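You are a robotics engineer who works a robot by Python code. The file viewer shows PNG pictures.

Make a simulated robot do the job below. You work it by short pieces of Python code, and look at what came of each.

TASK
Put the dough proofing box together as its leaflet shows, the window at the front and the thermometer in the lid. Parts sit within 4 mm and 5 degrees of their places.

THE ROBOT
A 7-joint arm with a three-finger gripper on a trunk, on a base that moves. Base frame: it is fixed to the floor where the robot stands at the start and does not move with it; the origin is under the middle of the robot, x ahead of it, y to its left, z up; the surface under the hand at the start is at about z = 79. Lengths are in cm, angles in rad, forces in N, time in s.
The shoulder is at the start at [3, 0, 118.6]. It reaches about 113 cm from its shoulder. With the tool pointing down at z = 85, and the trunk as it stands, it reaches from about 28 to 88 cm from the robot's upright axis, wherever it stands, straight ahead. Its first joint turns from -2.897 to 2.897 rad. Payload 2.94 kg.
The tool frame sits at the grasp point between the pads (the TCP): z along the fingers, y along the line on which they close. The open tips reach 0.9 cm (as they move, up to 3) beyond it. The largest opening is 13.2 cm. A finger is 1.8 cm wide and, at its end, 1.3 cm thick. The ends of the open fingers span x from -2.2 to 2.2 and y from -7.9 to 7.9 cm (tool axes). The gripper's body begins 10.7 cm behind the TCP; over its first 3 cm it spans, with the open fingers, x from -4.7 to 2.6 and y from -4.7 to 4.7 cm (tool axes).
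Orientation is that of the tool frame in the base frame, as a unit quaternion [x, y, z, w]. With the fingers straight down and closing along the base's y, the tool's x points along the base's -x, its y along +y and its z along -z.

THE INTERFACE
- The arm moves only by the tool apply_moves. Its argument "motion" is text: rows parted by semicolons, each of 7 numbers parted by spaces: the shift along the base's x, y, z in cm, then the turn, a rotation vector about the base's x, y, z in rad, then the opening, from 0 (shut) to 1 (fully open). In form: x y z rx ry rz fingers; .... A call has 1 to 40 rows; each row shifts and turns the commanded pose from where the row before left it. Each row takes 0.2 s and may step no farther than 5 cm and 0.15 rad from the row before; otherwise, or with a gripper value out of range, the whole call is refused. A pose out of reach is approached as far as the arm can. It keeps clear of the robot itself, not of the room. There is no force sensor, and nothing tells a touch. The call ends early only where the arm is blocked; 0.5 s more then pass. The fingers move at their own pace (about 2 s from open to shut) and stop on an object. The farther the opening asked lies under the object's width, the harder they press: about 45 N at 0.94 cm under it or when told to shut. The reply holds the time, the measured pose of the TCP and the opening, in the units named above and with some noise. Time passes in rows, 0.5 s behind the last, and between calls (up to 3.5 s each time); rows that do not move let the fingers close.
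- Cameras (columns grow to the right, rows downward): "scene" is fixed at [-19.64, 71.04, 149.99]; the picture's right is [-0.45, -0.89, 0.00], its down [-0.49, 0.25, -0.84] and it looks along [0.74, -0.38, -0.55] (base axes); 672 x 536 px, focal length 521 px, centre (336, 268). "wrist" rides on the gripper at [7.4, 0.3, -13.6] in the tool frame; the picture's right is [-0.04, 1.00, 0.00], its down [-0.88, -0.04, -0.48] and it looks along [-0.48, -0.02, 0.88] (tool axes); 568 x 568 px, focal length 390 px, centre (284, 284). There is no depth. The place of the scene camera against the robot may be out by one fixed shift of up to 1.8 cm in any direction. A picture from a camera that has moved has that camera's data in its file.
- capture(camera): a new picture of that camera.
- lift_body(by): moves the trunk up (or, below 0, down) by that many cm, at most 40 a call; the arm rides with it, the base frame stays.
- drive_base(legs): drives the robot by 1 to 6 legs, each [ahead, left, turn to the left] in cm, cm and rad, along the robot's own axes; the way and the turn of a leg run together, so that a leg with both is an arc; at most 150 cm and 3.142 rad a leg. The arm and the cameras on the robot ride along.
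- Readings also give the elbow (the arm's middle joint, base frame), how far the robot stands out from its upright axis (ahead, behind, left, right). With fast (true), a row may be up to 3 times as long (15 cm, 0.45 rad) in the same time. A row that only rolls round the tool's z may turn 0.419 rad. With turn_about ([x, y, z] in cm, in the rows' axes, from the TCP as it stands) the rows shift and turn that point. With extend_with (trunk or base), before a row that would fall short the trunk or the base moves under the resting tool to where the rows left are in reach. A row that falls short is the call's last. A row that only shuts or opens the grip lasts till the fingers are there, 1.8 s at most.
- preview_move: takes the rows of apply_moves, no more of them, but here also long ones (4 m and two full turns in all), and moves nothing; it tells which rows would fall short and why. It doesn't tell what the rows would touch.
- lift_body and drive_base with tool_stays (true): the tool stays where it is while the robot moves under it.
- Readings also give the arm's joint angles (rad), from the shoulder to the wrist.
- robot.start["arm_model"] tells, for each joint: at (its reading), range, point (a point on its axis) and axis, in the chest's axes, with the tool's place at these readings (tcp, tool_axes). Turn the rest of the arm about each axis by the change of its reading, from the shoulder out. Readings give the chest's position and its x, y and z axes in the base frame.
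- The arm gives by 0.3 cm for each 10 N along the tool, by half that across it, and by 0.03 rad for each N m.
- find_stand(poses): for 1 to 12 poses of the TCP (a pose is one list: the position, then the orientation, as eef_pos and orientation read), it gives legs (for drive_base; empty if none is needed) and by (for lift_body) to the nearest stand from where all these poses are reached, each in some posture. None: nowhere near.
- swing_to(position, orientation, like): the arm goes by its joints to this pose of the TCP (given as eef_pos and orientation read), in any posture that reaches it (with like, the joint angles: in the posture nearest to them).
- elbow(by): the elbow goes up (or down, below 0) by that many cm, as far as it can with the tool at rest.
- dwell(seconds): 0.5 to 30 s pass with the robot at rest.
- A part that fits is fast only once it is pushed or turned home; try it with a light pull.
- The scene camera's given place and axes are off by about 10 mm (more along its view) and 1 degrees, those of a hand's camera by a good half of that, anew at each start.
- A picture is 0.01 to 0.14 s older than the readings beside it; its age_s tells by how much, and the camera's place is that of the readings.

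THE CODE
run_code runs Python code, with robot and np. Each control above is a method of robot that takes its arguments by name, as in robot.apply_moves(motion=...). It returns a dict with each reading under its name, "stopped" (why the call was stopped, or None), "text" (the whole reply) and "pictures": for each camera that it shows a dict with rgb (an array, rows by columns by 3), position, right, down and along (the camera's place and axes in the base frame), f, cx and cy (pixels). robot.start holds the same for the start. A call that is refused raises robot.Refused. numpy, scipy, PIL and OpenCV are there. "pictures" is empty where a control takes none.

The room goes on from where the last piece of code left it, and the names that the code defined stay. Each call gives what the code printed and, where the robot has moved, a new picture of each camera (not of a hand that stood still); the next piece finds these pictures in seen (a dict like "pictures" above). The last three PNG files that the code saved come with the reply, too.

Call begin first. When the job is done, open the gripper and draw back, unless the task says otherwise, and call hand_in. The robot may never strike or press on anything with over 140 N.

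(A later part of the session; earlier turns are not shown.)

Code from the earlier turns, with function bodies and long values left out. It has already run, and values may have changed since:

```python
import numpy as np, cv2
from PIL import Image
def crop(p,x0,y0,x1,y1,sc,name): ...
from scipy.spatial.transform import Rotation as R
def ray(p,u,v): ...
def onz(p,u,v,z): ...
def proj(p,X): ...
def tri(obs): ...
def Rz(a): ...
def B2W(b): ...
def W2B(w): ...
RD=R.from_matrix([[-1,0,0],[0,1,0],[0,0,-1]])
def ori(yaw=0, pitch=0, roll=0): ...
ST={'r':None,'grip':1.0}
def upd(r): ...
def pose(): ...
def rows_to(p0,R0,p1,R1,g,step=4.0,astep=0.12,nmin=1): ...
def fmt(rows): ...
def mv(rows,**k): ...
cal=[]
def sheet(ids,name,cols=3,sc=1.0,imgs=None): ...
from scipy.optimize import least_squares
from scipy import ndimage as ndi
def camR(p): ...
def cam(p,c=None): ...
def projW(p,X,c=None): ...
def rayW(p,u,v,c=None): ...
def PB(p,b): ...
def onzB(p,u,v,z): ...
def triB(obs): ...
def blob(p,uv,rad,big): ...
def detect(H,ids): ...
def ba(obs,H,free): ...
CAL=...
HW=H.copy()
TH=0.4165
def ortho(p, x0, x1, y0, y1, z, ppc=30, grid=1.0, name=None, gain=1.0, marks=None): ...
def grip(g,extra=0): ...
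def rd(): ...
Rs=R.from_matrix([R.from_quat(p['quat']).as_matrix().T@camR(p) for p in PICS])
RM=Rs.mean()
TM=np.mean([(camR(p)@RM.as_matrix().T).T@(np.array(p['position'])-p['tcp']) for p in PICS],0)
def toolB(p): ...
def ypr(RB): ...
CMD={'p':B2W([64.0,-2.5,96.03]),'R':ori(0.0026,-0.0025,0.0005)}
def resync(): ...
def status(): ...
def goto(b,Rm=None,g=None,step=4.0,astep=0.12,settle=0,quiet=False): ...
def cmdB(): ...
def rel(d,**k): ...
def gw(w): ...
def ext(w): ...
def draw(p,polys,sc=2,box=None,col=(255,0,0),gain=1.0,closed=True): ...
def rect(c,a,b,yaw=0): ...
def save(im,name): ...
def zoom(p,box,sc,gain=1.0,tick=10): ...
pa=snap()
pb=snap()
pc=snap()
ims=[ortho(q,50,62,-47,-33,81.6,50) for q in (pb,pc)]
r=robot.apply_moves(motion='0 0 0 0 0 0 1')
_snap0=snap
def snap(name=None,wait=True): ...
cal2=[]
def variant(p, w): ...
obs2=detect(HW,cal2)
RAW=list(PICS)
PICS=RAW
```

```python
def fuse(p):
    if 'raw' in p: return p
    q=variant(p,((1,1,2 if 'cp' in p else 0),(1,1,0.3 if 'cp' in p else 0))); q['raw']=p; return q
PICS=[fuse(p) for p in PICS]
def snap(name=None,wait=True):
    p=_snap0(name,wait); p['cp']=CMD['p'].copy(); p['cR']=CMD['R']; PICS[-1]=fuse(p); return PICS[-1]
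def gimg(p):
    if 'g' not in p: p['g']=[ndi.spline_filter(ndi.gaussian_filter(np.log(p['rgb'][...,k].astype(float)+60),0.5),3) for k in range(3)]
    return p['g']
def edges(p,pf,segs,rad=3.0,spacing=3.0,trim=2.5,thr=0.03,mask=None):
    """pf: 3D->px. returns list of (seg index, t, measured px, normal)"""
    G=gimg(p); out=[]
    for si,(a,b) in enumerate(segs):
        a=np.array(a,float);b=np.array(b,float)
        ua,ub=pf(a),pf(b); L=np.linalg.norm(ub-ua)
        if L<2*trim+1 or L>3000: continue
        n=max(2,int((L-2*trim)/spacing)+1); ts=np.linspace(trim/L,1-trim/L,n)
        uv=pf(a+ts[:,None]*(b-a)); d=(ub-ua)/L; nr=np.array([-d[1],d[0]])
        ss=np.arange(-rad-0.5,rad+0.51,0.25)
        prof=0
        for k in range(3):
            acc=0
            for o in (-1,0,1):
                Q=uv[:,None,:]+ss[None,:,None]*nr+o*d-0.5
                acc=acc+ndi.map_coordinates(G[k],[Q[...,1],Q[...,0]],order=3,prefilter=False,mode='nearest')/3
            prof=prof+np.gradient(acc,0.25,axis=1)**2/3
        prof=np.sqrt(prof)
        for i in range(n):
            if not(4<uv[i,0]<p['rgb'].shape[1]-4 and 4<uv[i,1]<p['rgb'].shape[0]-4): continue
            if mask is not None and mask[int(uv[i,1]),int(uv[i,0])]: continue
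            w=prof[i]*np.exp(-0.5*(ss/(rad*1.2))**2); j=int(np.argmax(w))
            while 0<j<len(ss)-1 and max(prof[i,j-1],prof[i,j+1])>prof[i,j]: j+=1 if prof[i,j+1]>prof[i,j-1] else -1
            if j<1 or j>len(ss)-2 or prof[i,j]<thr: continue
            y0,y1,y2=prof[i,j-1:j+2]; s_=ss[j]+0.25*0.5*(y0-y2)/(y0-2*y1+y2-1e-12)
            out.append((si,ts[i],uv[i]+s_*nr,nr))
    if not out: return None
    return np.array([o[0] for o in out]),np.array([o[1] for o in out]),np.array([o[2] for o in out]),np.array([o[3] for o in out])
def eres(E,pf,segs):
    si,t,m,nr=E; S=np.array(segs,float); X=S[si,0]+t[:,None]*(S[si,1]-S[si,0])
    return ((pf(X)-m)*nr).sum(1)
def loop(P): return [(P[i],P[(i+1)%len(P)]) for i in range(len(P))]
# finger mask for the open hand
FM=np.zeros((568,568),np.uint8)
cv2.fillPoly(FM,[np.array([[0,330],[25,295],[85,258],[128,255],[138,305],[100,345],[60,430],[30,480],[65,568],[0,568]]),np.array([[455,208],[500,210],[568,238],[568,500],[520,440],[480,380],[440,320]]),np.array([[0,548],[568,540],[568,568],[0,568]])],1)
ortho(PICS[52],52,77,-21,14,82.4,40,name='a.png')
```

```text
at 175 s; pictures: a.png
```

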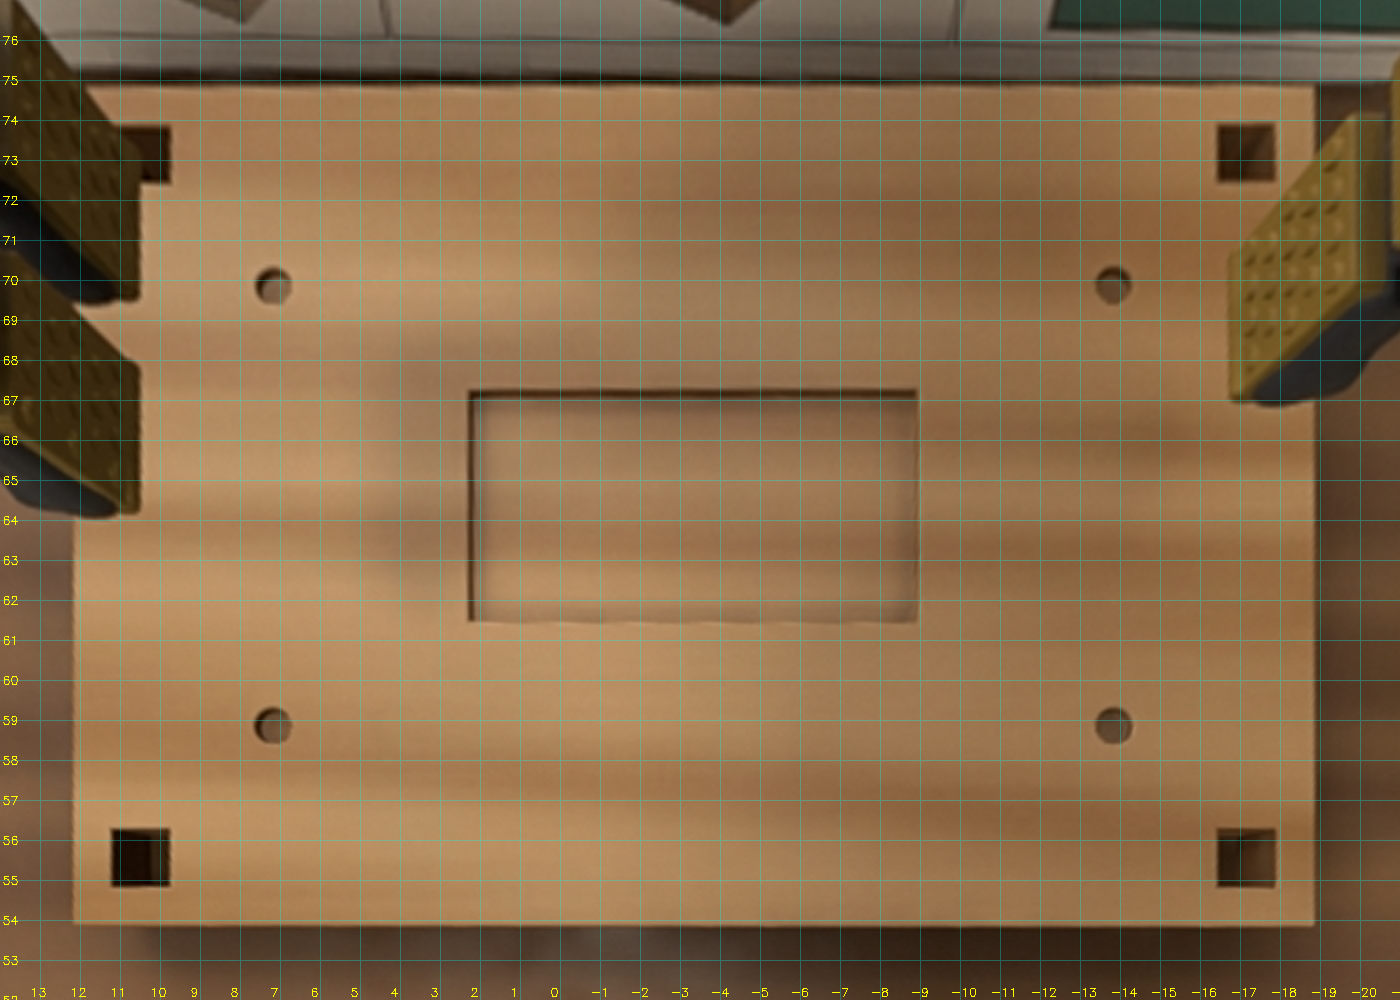

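```python
from scipy.sparse import lil_matrix
def plate_segs(m):
    cx,cy,cz,yaw,A,Bw,ha,hb,hs=m
    c=np.array([cx,cy,cz]); segs=loop(rect(c,A,Bw,yaw))
    for q in rect(c,ha,hb,yaw): segs+=loop(rect(q,hs,hs,yaw))
    return segs
def pert(p,d):
    # perturb the hand pose about the TCP: d = shift (world), rotvec (world)
    M=camR(p); Rt=R.from_matrix(M)*RM.inv(); P=np.array(p['position'])-Rt.apply(TM)
    Rt=R.from_rotvec(d[3:6])*Rt; M=(Rt*RM).as_matrix()
    q=dict(p); q['position']=P+d[:3]+Rt.apply(TM); q['right'],q['down'],q['along']=M[:,0],M[:,1],M[:,2]; return q
m=np.array([64.28,-3.4,82.35,0,21,31,17.62,27.62,1.46])
ids=cal+cal2
D=np.zeros((len(ids),6))
for it in range(3):
    Es=[edges(PICS[i],(lambda X,q=pert(PICS[i],D[k]):PB(q,X)),plate_segs(m),rad=3.0 if it==0 else 1.5,mask=FM) for k,i in enumerate(ids)]
    free=[0,1,2,3,4,5]+([6,9] if it==2 else [])
    nf=len(free)
    def f(x):
        c=CAL.copy(); c[free]=x[:nf]; mm=x[nf:nf+9]; DD=x[nf+9:].reshape(-1,6); segs=plate_segs(mm); out=[]
        for k,i in enumerate(ids):
            q=pert(PICS[i],DD[k]); r_=eres(Es[k],lambda X:projW(q,B2W(X),c),segs)
            r_=r_/0.8; r_=np.sign(r_)*np.sqrt(0.25*np.log1p(r_**2/0.25))
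            sp=0.04 if 'cp' in PICS[i] else 0.055
            out.append(np.r_[r_,DD[k,:3]/sp,DD[k,3:]/0.001])
        return np.concatenate(out)
    x0=np.r_[CAL[free],m,D.ravel()]
    Jp=lil_matrix((sum(len(E[0])+6 for E in Es),len(x0))); a=0
    for k,E in enumerate(Es):
        n=len(E[0])+6; Jp[a:a+n,:nf+9]=1; Jp[a:a+n,nf+9+6*k:nf+15+6*k]=1; a+=n
    from scipy.optimize._numdiff import approx_derivative, group_columns
    grp=group_columns(Jp)
    jac=lambda x: approx_derivative(f,x,method='2-point',abs_step=1e-6,sparsity=(Jp,grp)).toarray()
    rr=least_squares(f,x0,jac=jac,x_scale='jac',max_nfev=12)
    sd=np.sqrt(np.diag(np.linalg.inv(rr.jac.T@rr.jac)))
    print(it,np.round(rr.x[:nf],4).tolist(),np.round(sd[:nf],4).tolist()); print('   ',np.round(rr.x[nf:nf+9],3).tolist(),np.round(sd[nf:nf+9],3).tolist(),rr.cost)
    if it<2:
        CAL[free]=rr.x[:nf]; m=rr.x[nf:nf+9]; D=rr.x[nf+9:].reshape(-1,6)
        print('   D sd',np.round(D.std(0),4).tolist(), 'px med',np.median([np.median(abs(eres(Es[k],lambda X:PB(pert(PICS[i],D[k]),X),plate_segs(m)))) for k,i in enumerate(ids)]))
```

```text
0 [-0.5646, 0.0263, 0.0837, -0.0024, 0.0142, -0.0019] [0.0278, 0.0387, 0.115, 0.0003, 0.0012, 0.0026]
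    [64.225, -3.475, 82.559, -0.0, 21.082, 31.096, 17.671, 27.7, 1.442] [0.011, 0.011, 0.084, 0.003, 0.064, 0.094, 0.054, 0.084, 0.005] 213.81984850242773
   D sd [0.0404, 0.0395, 0.0333, 0.0005, 0.0006, 0.0006] px med 0.08595250347671893
1 [-0.5464, -0.0005, 0.2162, -0.0022, 0.0138, -0.0018] [0.0276, 0.0387, 0.115, 0.0003, 0.0012, 0.0025]
    [64.23, -3.471, 82.502, -0.001, 21.029, 31.02, 17.627, 27.633, 1.439] [0.011, 0.011, 0.084, 0.003, 0.064, 0.094, 0.054, 0.084, 0.005] 213.41764134051485
   D sd [0.0396, 0.0388, 0.0323, 0.0005, 0.0006, 0.0006] px med 0.08570977743601645
2 [-0.5456, 0.0219, 0.2334, -0.002, 0.0137, -0.0017, -1.0665, -0.001] [0.0275, 0.0402, 0.1156, 0.0003, 0.0012, 0.0025, 0.4498, 0.0007]
    [64.233, -3.472, 82.514, -0.001, 21.071, 31.084, 17.664, 27.689, 1.442] [0.011, 0.011, 0.084, 0.003, 0.066, 0.098, 0.056, 0.088, 0.006] 211.00724003198832
at 175 s; pictures: none, as the robot has not moved
```

```python
PL=m.copy(); PC=np.array(PL[:3])
def fitmodel(fn,x0,pics,free=None,rads=(4,2,1.5),mask=None,prior=None,thr=0.03,spacing=3.0,verbose=True,trim=2.5):
    x=np.array(x0,float); free=list(range(len(x))) if free is None else free
    for rad in rads:
        Es=[edges(p,lambda X:PB(p,X),fn(x,p),rad=rad,mask=mask,thr=thr,spacing=spacing,trim=trim) for p in pics]
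        def f(y):
            xx=x.copy(); xx[free]=y
            o=[eres(E,lambda X:PB(p,X),fn(xx,p)) for E,p in zip(Es,pics) if E is not None]
            if prior is not None: o.append((xx-np.array(x0))[free]/np.array(prior)[free]*0.3)
            return np.concatenate(o)
        rr=least_squares(f,x[free],loss='cauchy',f_scale=0.5); x[free]=rr.x
    if verbose: print('fit',np.round(x,3).tolist(),'n',len(rr.fun),'med %.2f'%np.median(abs(rr.fun)))
    return x
def rrect(c,a,b,yaw,r):
    c=np.array(c,float); Q=Rz(yaw)
    return [(c+Q.apply([sx*a/2,-b/2+r,0]),c+Q.apply([sx*a/2,b/2-r,0])) for sx in (1,-1)]+[(c+Q.apply([-a/2+r,sy*b/2,0]),c+Q.apply([a/2-r,sy*b/2,0])) for sy in (1,-1)]
panf=lambda x,p: rrect(x[:3],x[4],x[5],x[3],0.8)
ims=[ortho(PICS[i],51,61,-47,-33,81.7,50) for i in (34,35,36,17,19,21)]
sheet((34,35,36,17,19,21),'a.png',2,1.0,ims)
print('rack NL',triB([(34,322,281.5),(36,337.5,323.5),(17,308,208),(20,335,595-568),(21,311,228)]))
save(zoom(PICS[36],(300,270,380,350),10,1.5),'b.png')
```

```text
rack NL (array([ 59.85, -37.51,  82.36]), [[0.4, 0.2], [2.1, 0.6], [-1.6, -0.5], [-0.1, 0.7], [-0.2, -0.4]])
at 175 s; pictures: a.png, b.png
```

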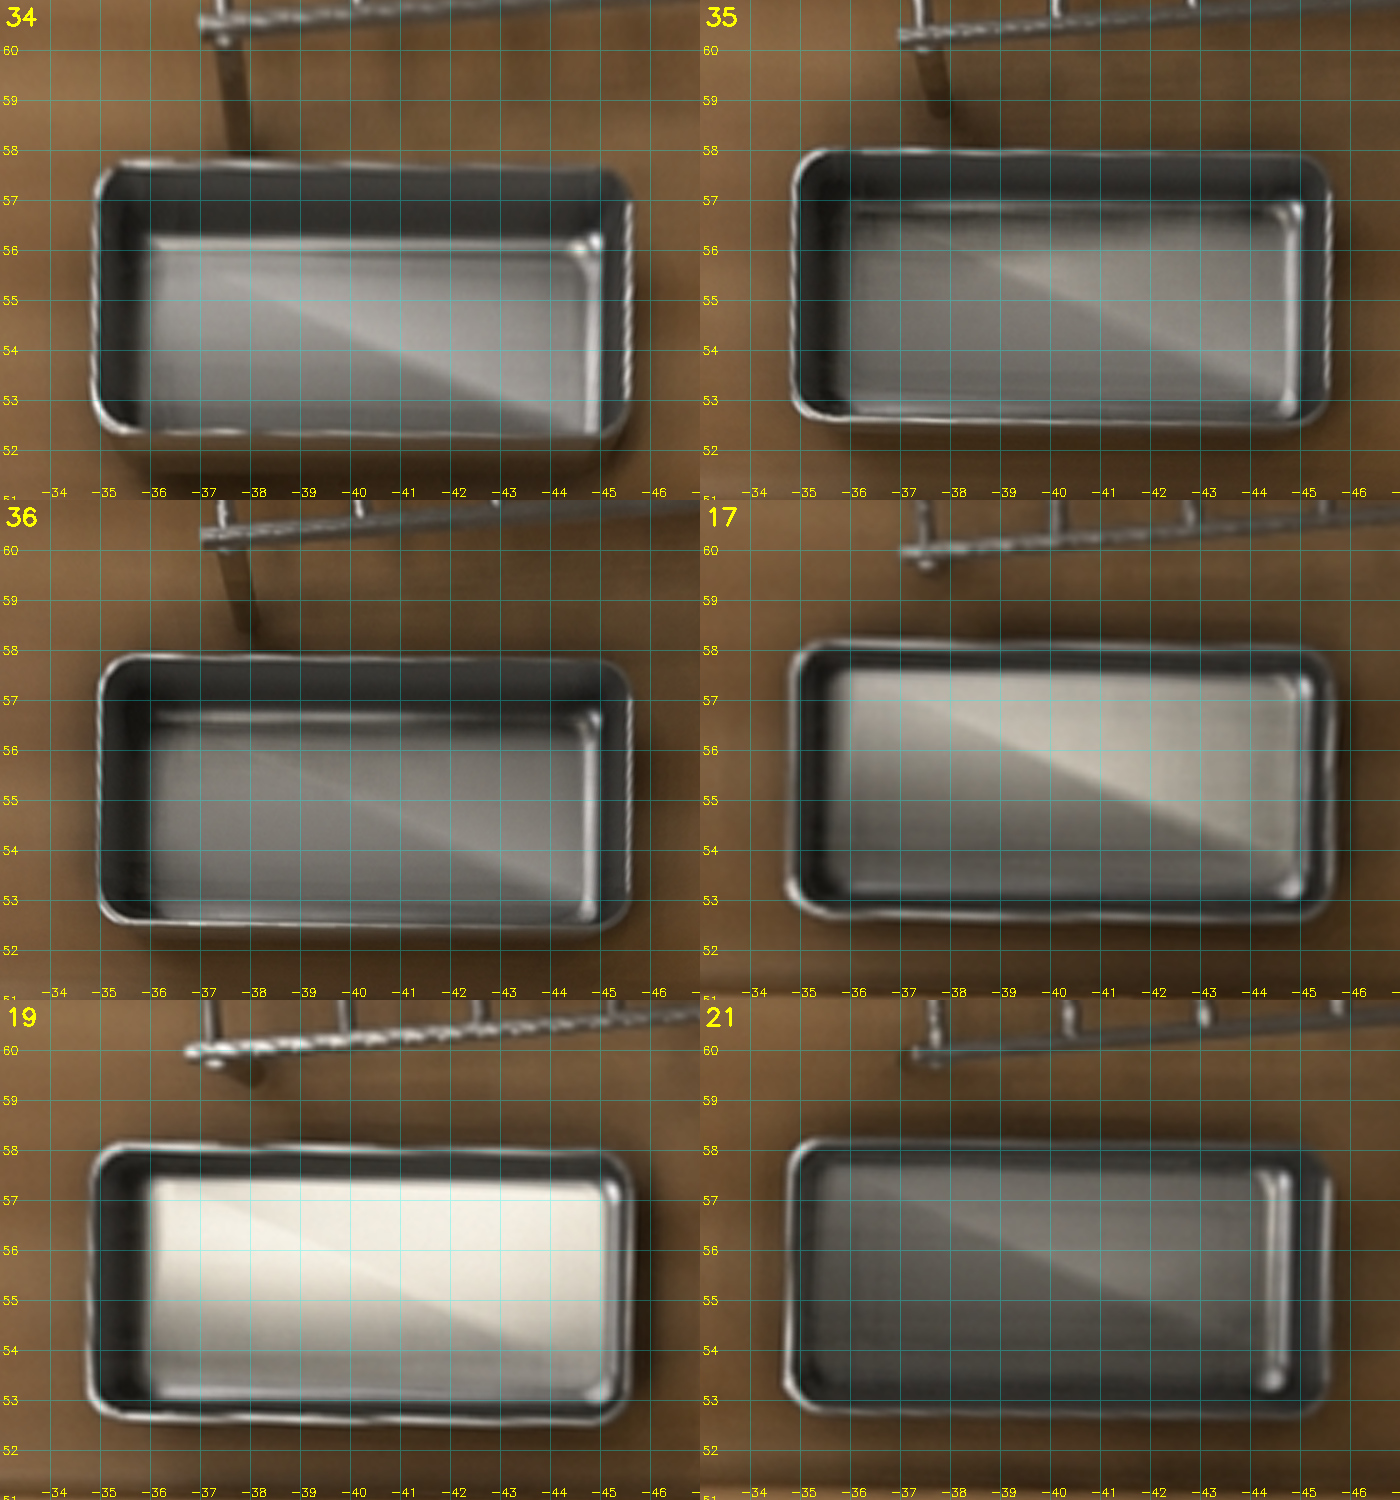

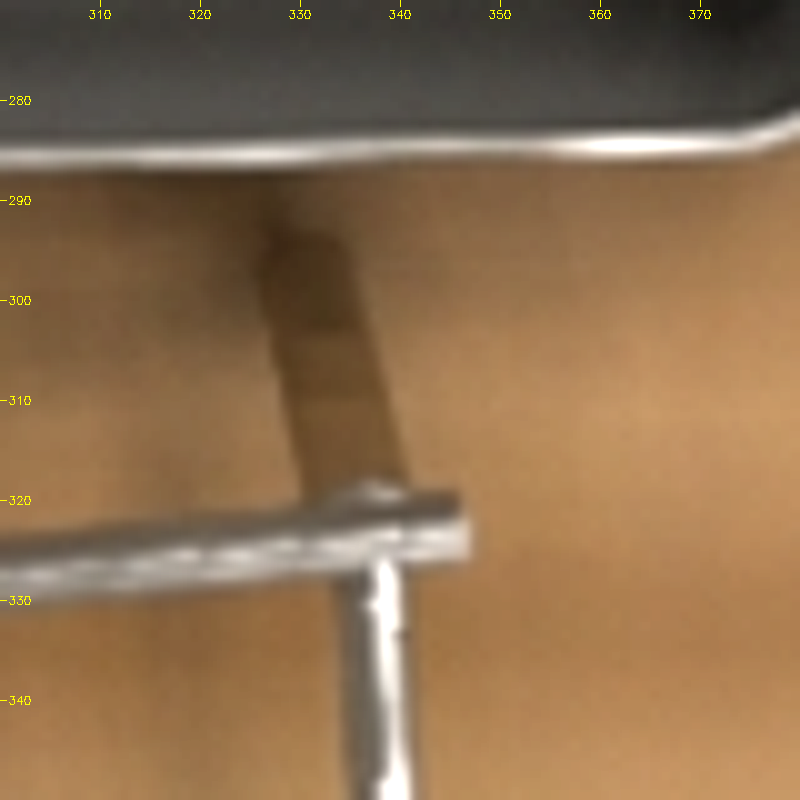

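```python
goto([55.45,-40.22,98],ori(-0.013,0),quiet=True)
goto([55.45,-40.22,86],g=gw(12.2),settle=1)
p1=snap()
goto([55.45,-40.22,82.25],step=1.5,settle=1)
p2=snap()
grip(gw(11.3)); grip(gw(10.2),1); status()
p3=snap()
goto([55.45,-40.22,86],step=1.0,settle=1)
p4=snap()
sheet([p['id'] for p in (p1,p2,p3,p4)],'a.png',2,1.2,[draw(p1,[rect([55.45,-40.22,81.25],5.5,10.8,-0.013)],1),draw(p2,[rect([55.45,-40.22,81.25],5.5,10.8,-0.013)],1),draw(p3,[rect([55.45,-40.22,81.25],5.5,10.8,-0.013)],1),draw(p4,[rect([55.45,-40.22,85],5.5,10.8,-0.013)],1)])
```

```text
t 179.1 B [ 55.37 -40.22  85.98] ypr -0.008 -0.003 -0.004 err [-0.08  0.   -0.02] aerr [-0.003, 0.003, 0.005] open 12.19 
pic 53
t 180.8 B [ 55.31 -40.24  82.24] ypr -0.008 -0.004 -0.001 err [-0.14 -0.02 -0.01] aerr [-0.001, 0.004, 0.005] open 12.19 
pic 54
opening 11.26
opening 10.97
t 183.6 B [ 55.34 -40.21  82.29] ypr -0.012 -0.006 0.001 err [-0.11  0.01  0.04] aerr [0.001, 0.006, 0.001] open 10.97 
pic 55
t 185.7 B [ 55.4  -40.29  85.78] ypr -0.012 -0.003 0.005 err [-0.05 -0.07 -0.22] aerr [0.005, 0.003, 0.001] open 10.97 
pic 56
at 186 s; pictures: scene, wrist, a.png
```

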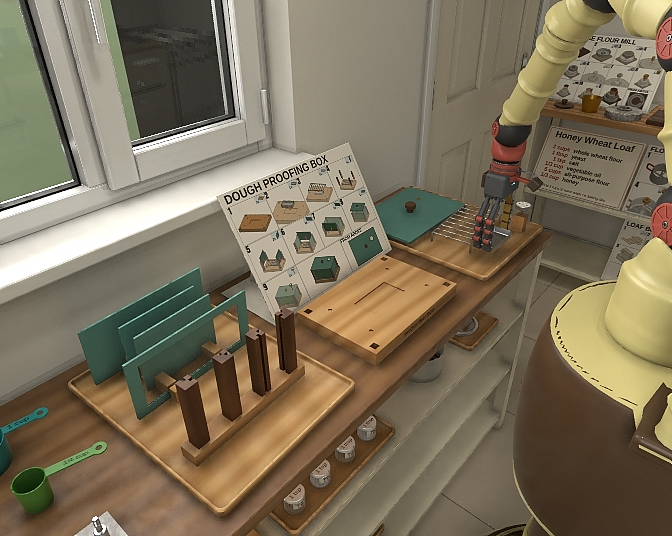

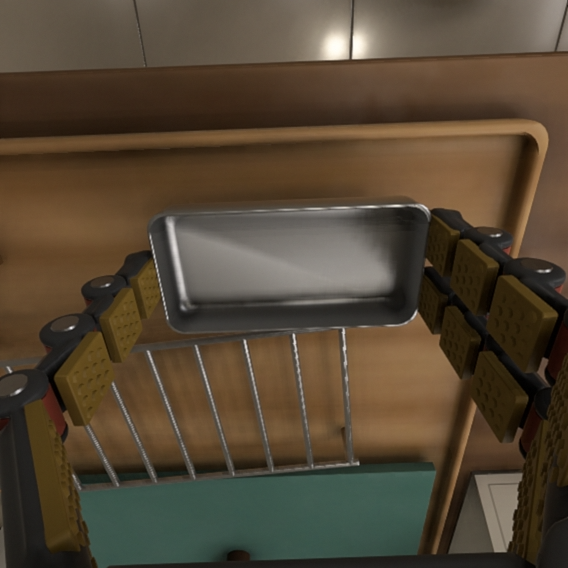

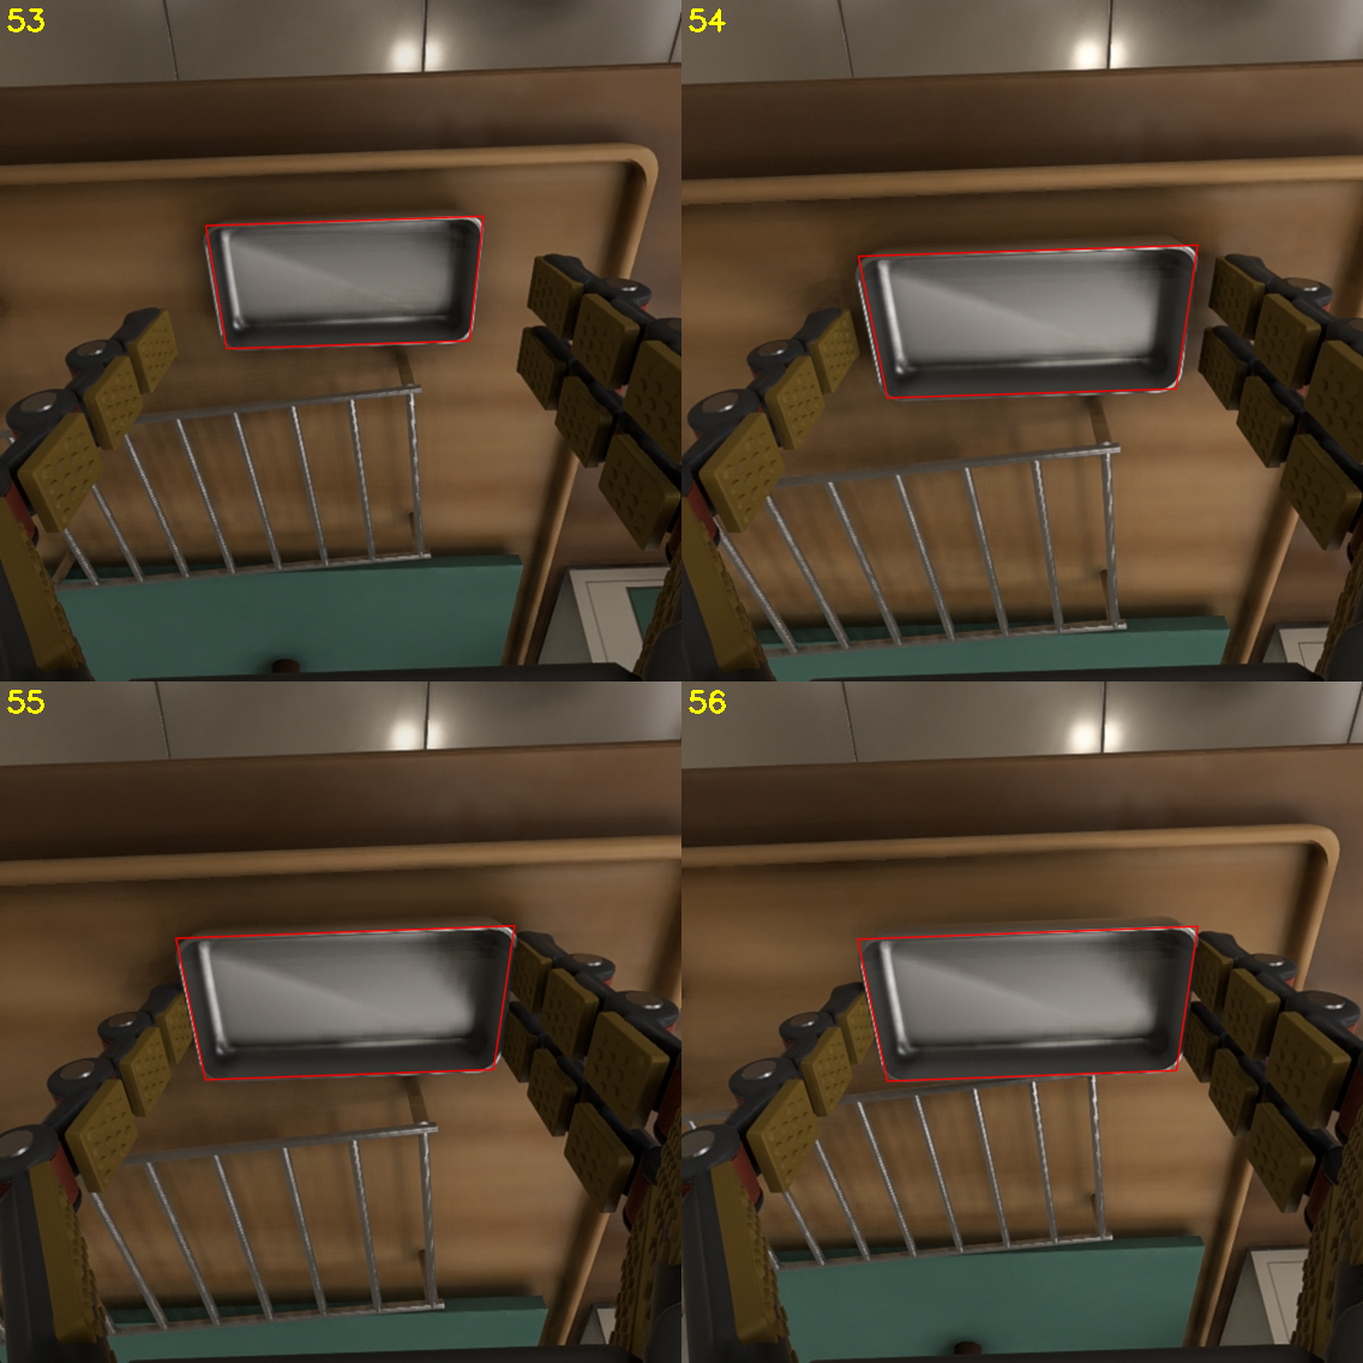

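```python
goto([55.45,-40.22,90],quiet=True)
goto([PC[0],PC[1],90],ori(0,0),step=3,settle=1); p1=snap()
goto([PC[0],PC[1],85.9],step=1.5,settle=1); p2=snap()
def circ(c,r,n=24): return np.array(c,float)+np.array([[r*np.cos(a),r*np.sin(a),0] for a in np.linspace(0,2*np.pi,n,endpoint=False)])
def plate_polys():
    return [rect(PC,21.03,31.02),rect(PC,5.8,11.2)]+[rect(q,1.44,1.44) for q in rect(PC,17.63,27.63)]+[circ(q,0.46) for q in rect(PC,11.02,21.02)]
save(draw(p1,plate_polys(),2),'a.png'); save(draw(p2,plate_polys()+[rect(PC+[0,0,2.4],5.5,10.9)],3,(50,100,530,450)),'b.png')
```

```text
t 191.3 B [64.09 -3.33 89.82] ypr -0.004 -0.002 0.002 err [-0.14  0.14 -0.18] aerr [0.002, 0.002, -0.004] open 10.97 
pic 57
t 193.0 B [64.06 -3.32 85.82] ypr -0.006 0.001 0.004 err [-0.17  0.15 -0.08] aerr [0.004, -0.001, -0.006] open 10.97 
pic 58
at 193 s; pictures: scene, wrist, a.png, b.png
```

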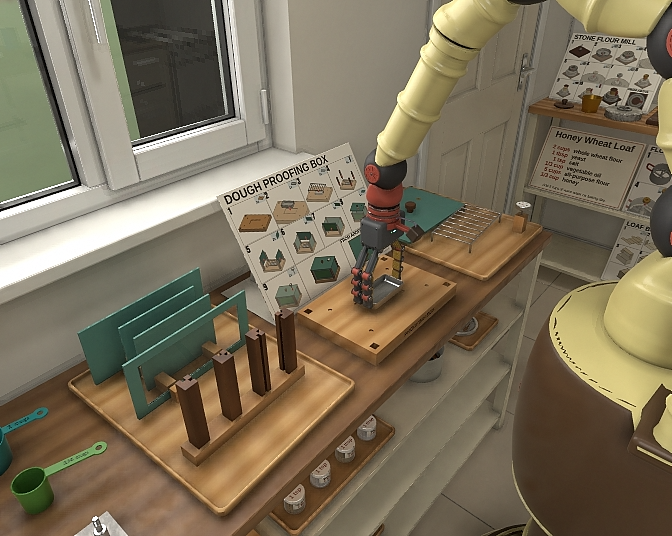

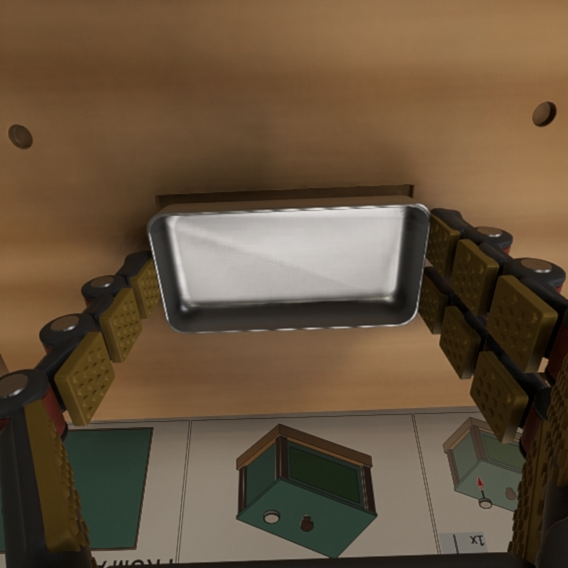

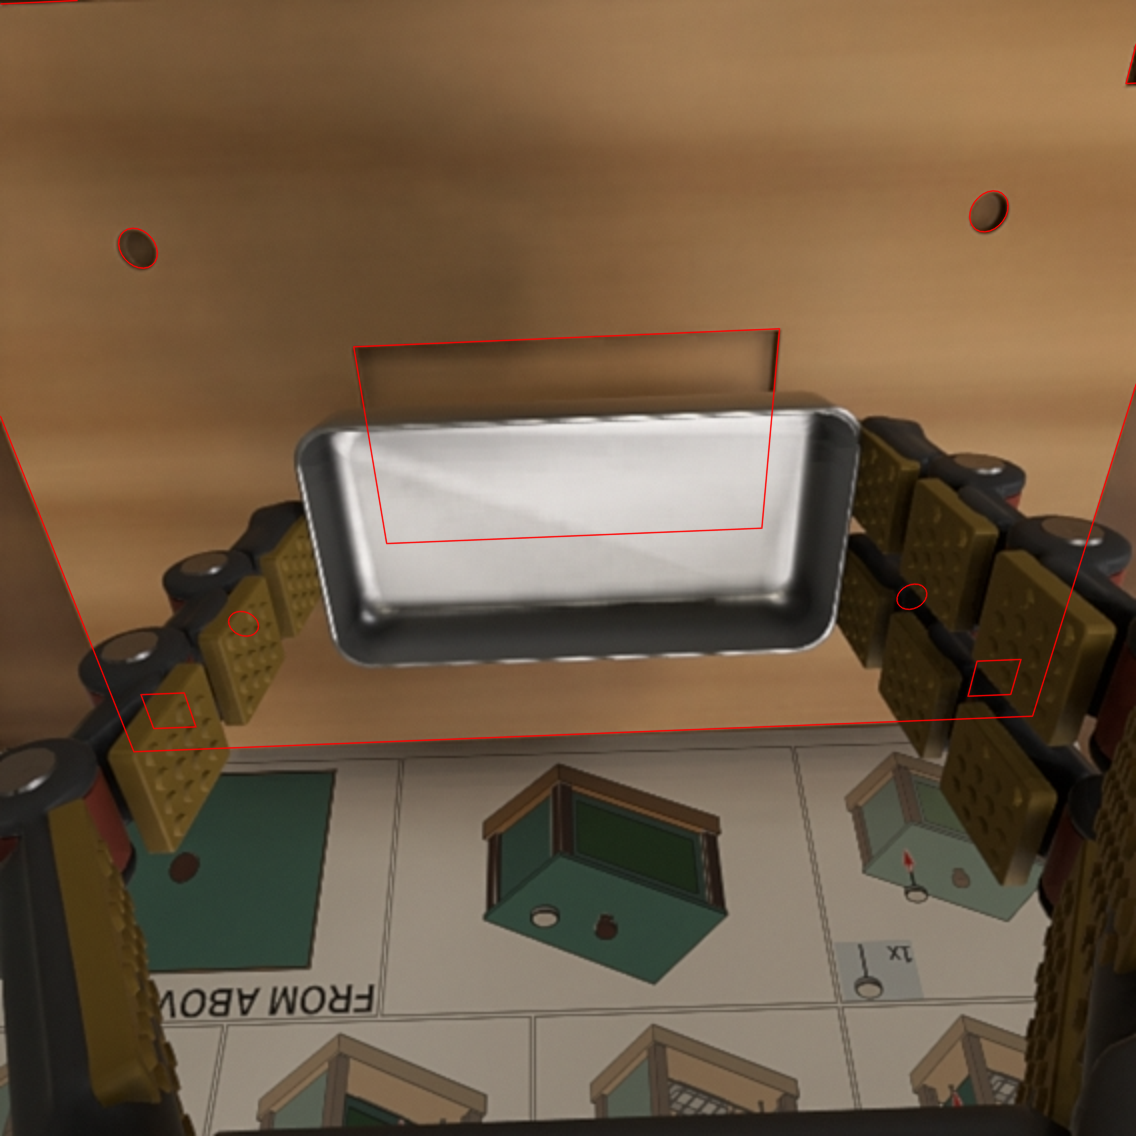

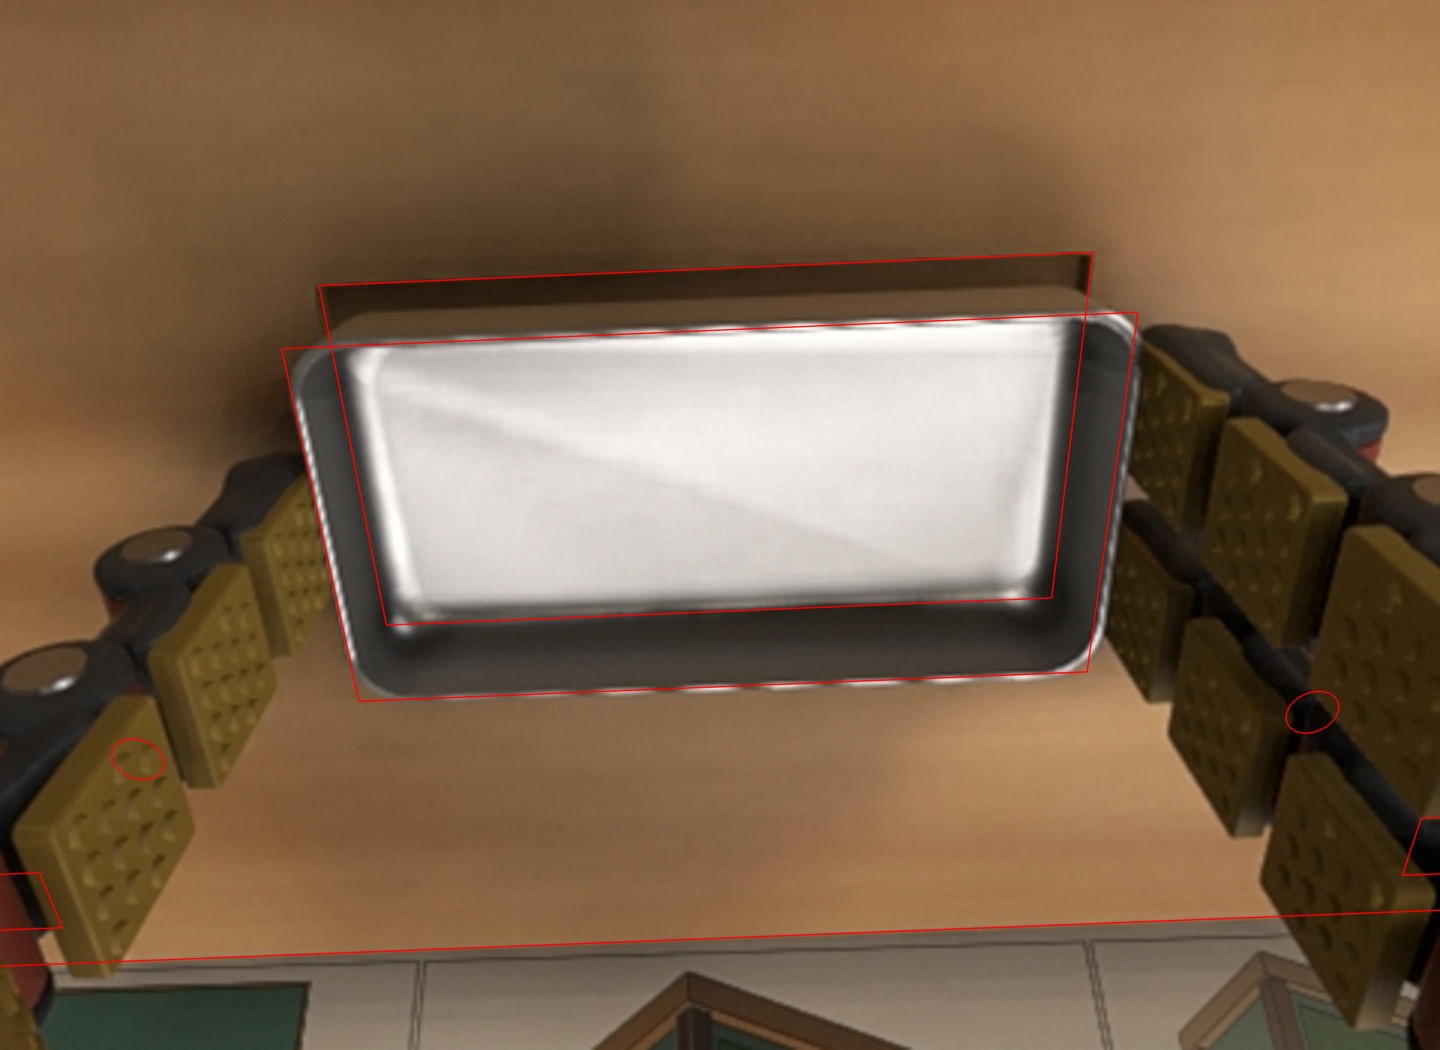

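```python
goto([PC[0]+0.03,PC[1]-0.08,85.9],settle=1)
goto([PC[0]+0.03,PC[1]-0.08,85.0],step=0.3,settle=1); p1=snap()
grip(gw(11.9),1); p2=snap()
goto([PC[0],PC[1],92],step=2,settle=1); p3=snap()
goto([PC[0]-8,PC[1],92],ori(0,0.3),g=1.0,settle=1); p4=snap()
pp=[rect(PC,5.8,11.2),rect(PC+[0,0,1.45],5.5,10.9)]
sheet([p['id'] for p in (p1,p2,p3,p4)],'a.png',2,1.0,[draw(q,pp,2.4,(130,130,450,380)) for q in (p1,p2,p3,p4)])
```

```text
t 193.9 B [64.23 -3.52 85.8 ] ypr -0.004 -0.002 0.002 err [-0.03  0.04 -0.1 ] aerr [0.002, 0.002, -0.004] open 10.97 
t 195.1 B [64.12 -3.47 85.02] ypr -0.006 0.001 0.004 err [-0.14  0.08  0.02] aerr [0.004, -0.001, -0.006] open 10.97 
pic 59
opening 11.84
pic 60
t 198.5 B [64.23 -3.42 91.85] ypr -0.006 -0.002 0.002 err [-0.    0.05 -0.15] aerr [0.002, 0.002, -0.006] open 11.84 
pic 61
t 200.2 B [56.23 -3.3  91.95] ypr 0.001 0.297 0.001 err [ 0.    0.17 -0.05] aerr [0.001, 0.003, 0.001] open 13.17 
pic 62
at 201 s; pictures: scene, wrist, a.png
```

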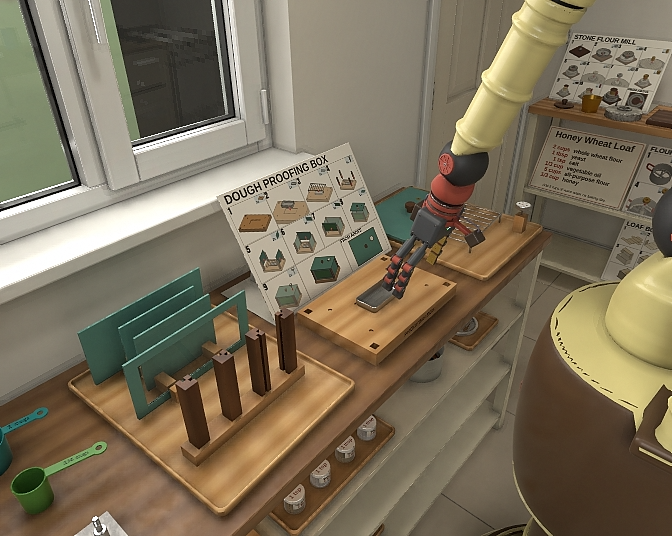

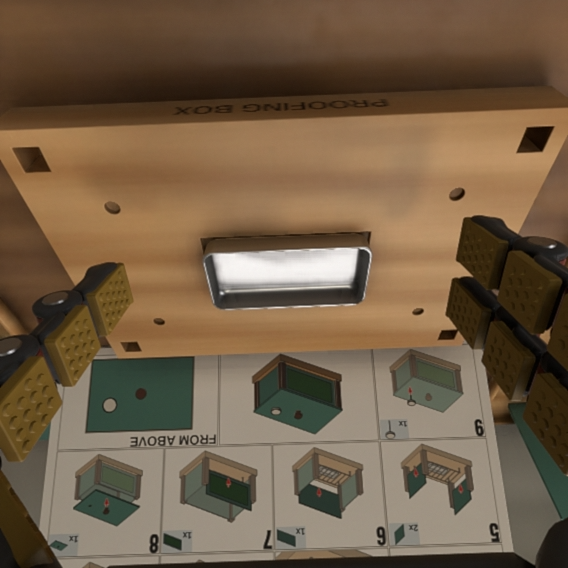

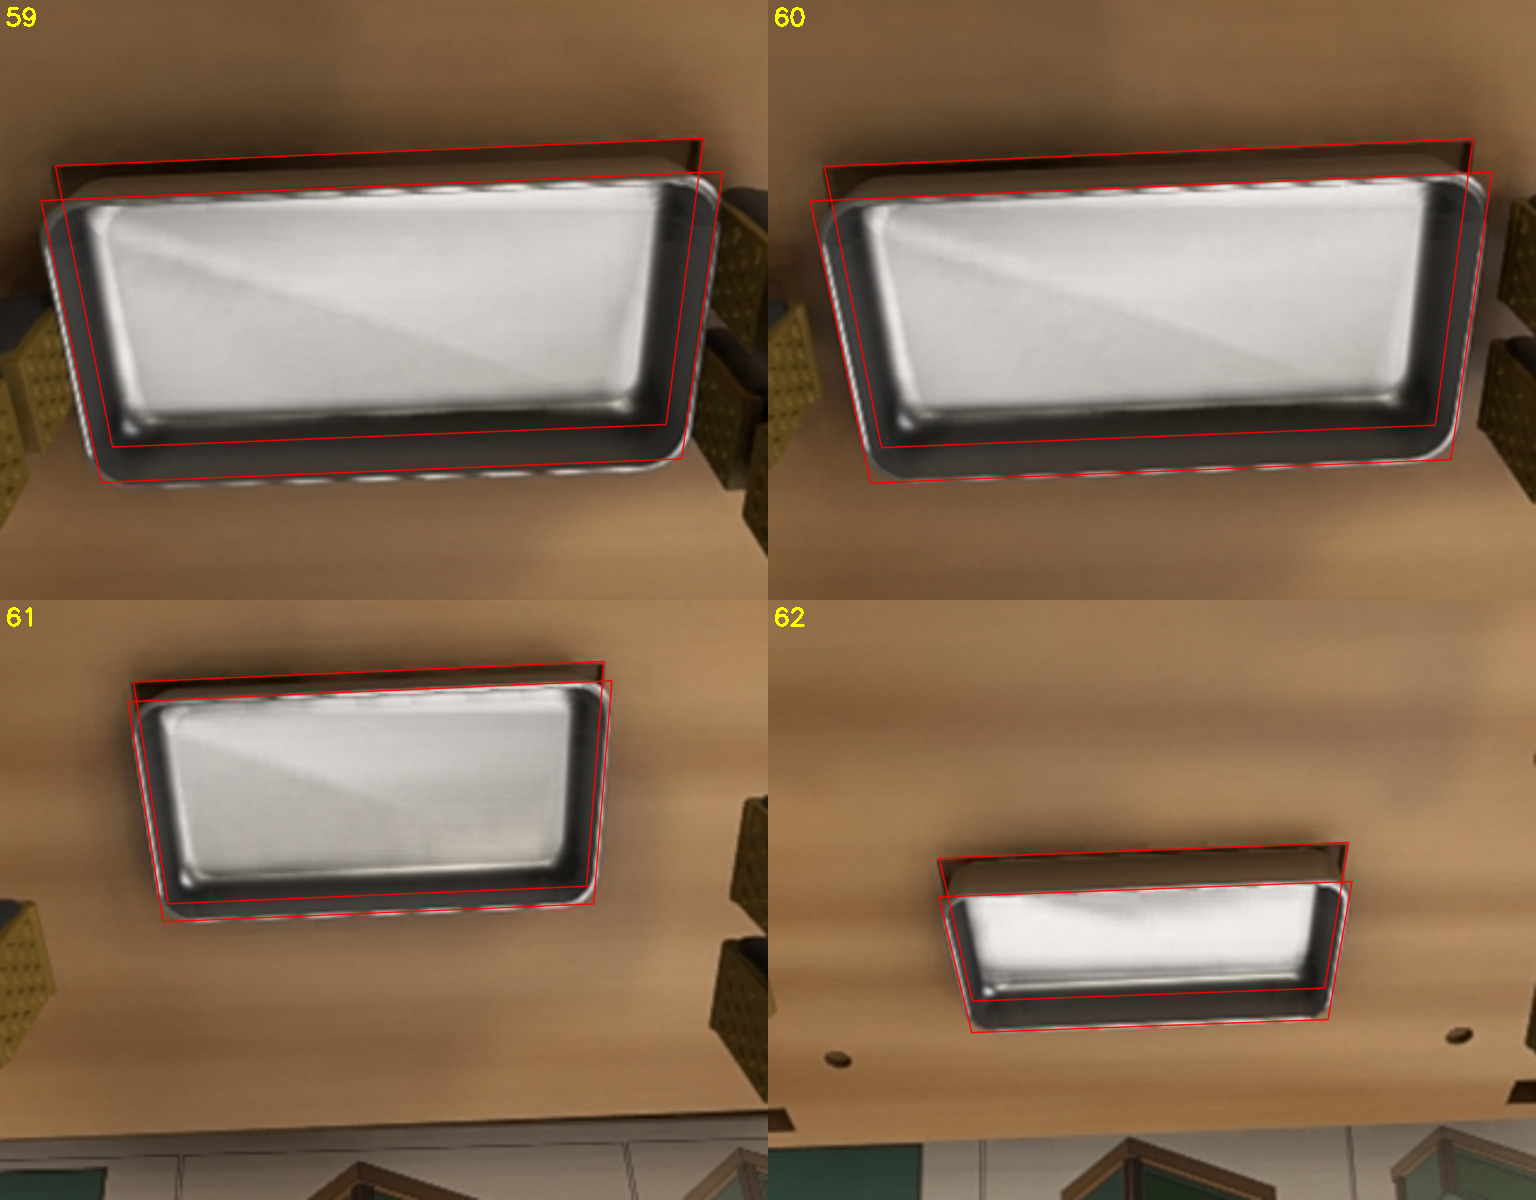

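```python
goto([58,-20,98],ori(0,0),quiet=True)
goto([64,-47.5,97],ori(-0.8,0),quiet=True)
goto([66.2,-49,94],ori(-1.49,-0.2),settle=1); p1=snap()
goto([66.2,-47.5,91],ori(-1.49,0),settle=1); p2=snap()
ims=[ortho(q,57,75,-61,-34,82.4,45,gain=1.2) for q in (p1,p2)]
sheet([p1['id'],p2['id']],'a.png',1,1.0,ims)
```

```text
t 207.5 B [ 66.03 -49.05  94.04] ypr -1.493 -0.200 0.007 err [-0.17 -0.05  0.04] aerr [0.001, -0.007, -0.004] open 13.17 
pic 63
t 209.2 B [ 66.12 -47.47  91.04] ypr -1.492 -0.001 0.002 err [-0.08  0.03  0.04] aerr [0.001, -0.002, -0.002] open 13.17 
pic 64
at 210 s; pictures: scene, wrist, a.png
```

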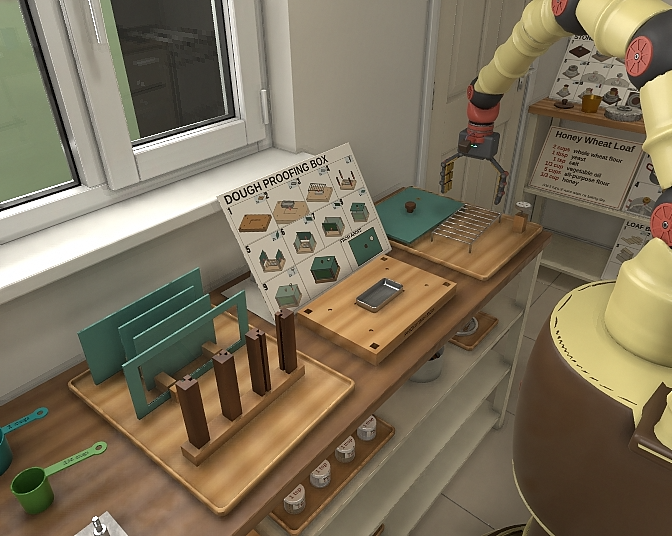

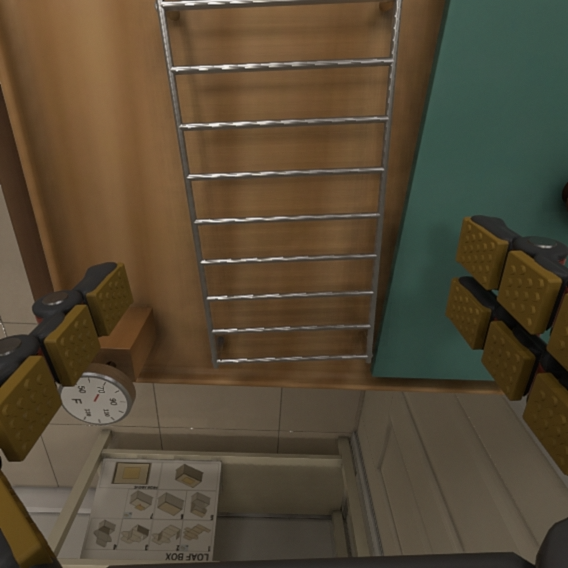

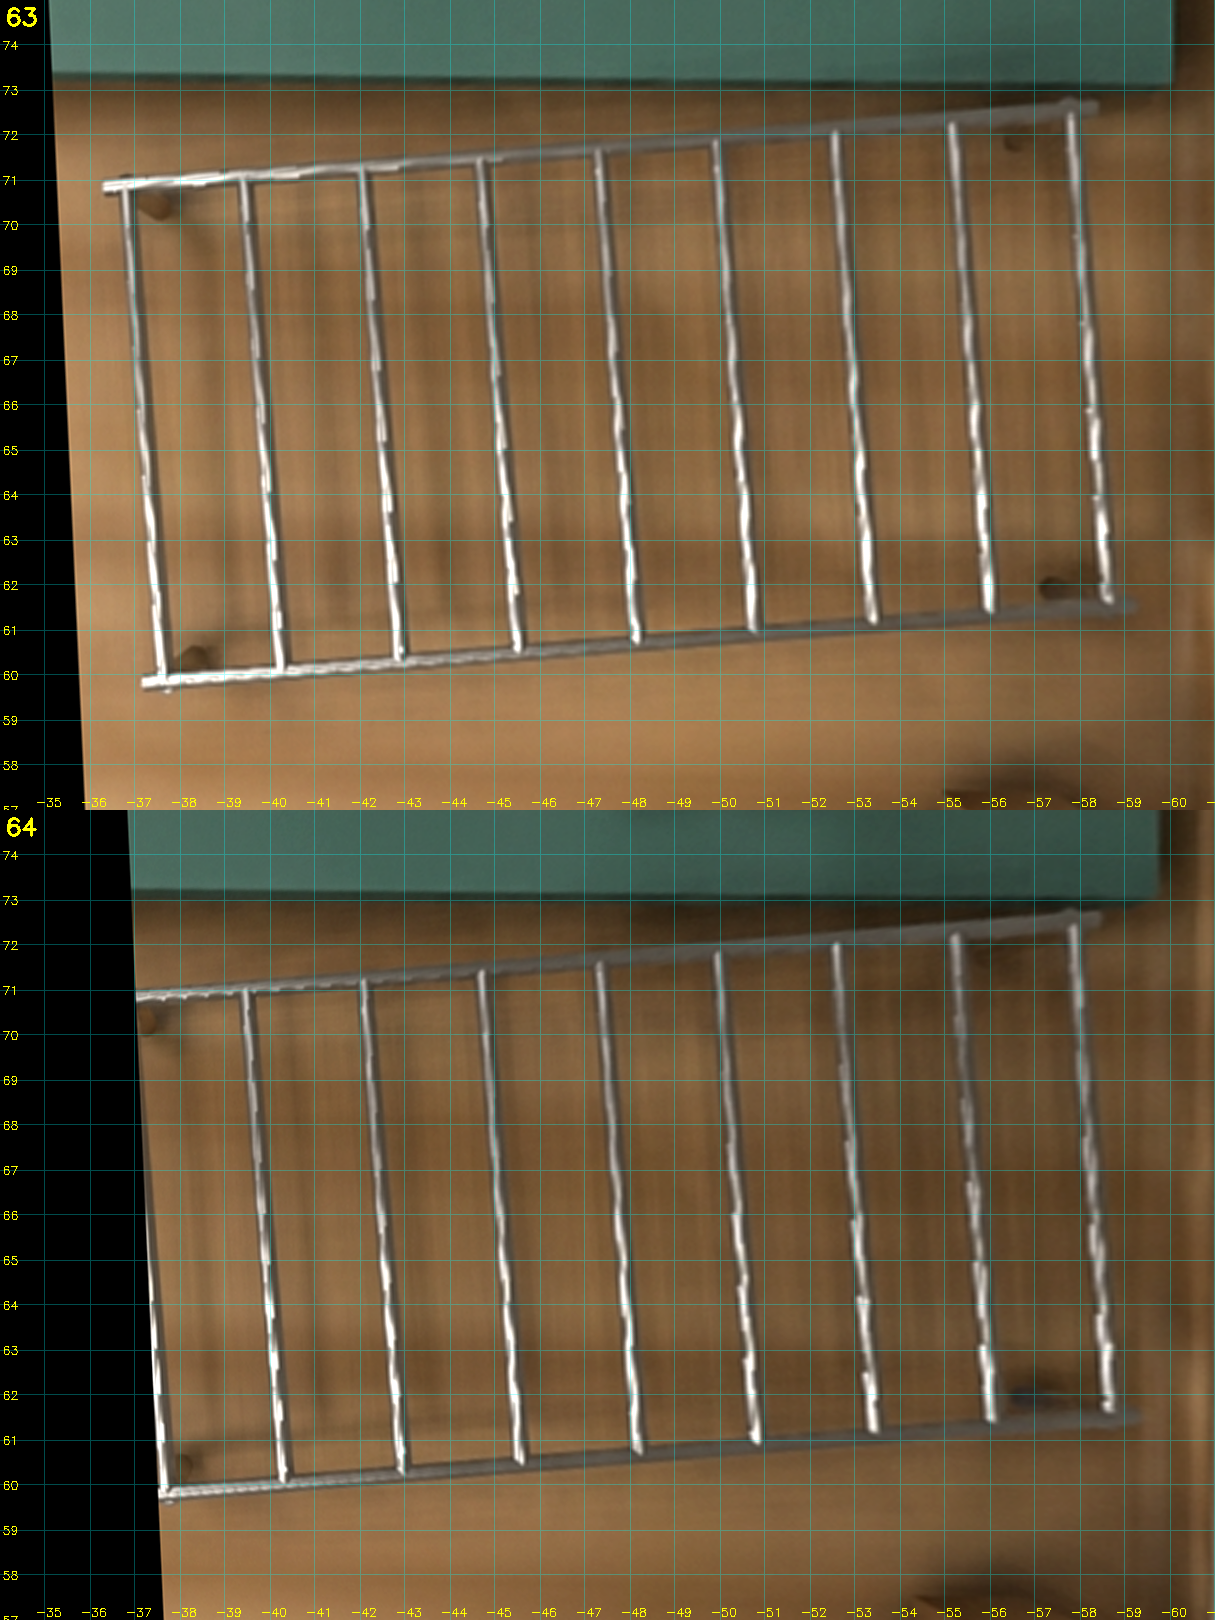

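```python
def rackpolys(c,yaw):
    Q=Rz(yaw); c=np.array(c,float); o=[]
    for sx in (1,-1): o.append(c+Q.apply([[sx*5.5,-11,0],[sx*5.5,11,0]]))
    for k in range(-4,5): o.append(c+Q.apply([[-5.5,k*2.625,0],[5.5,k*2.625,0]]))
    for sx in (1,-1):
        for sy in (1,-1): o.append(c+Q.apply([[sx*5.5,sy*10.5,0],[sx*5.5,sy*10.5,-3]]))
    return o
RK=np.array([66.23,-47.68,82.4]); ry=0.081
goto([RK[0],RK[1],87],ori(-np.pi/2+ry,0),g=gw(12.7),settle=1)
goto([RK[0],RK[1],83.3],step=1.0,settle=1); p1=snap()
grip(gw(11.8)); grip(gw(10.6),1); status(); p2=snap()
goto([RK[0],RK[1],87.3],step=0.8,settle=1); p3=snap()
sheet([p['id'] for p in (p1,p2,p3)],'a.png',2,1.0,[draw(p1,rackpolys(RK,ry),1.4),draw(p2,rackpolys(RK,ry),1.4),draw(p3,rackpolys(RK+[0,0,4],ry),1.4)])
```

```text
t 211.0 B [ 66.16 -47.52  86.96] ypr -1.492 -0.000 0.000 err [-0.07  0.16 -0.04] aerr [0.0, 0.0, -0.002] open 12.67 
t 212.1 B [ 66.23 -47.65  83.33] ypr -1.494 -0.000 0.000 err [-0.    0.03  0.03] aerr [0.0, 0.0, -0.004] open 12.67 
pic 65
opening 11.82
opening 11.4
t 215.0 B [ 66.23 -47.7   83.35] ypr -1.487 -0.001 -0.003 err [ 0.   -0.02  0.05] aerr [0.0, 0.003, 0.003] open 11.4 
pic 66
t 217.1 B [ 66.19 -47.54  87.2 ] ypr -1.487 -0.002 -0.001 err [-0.04  0.14 -0.1 ] aerr [0.002, 0.001, 0.003] open 11.4 
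pic 67
at 218 s; pictures: scene, wrist, a.png
```

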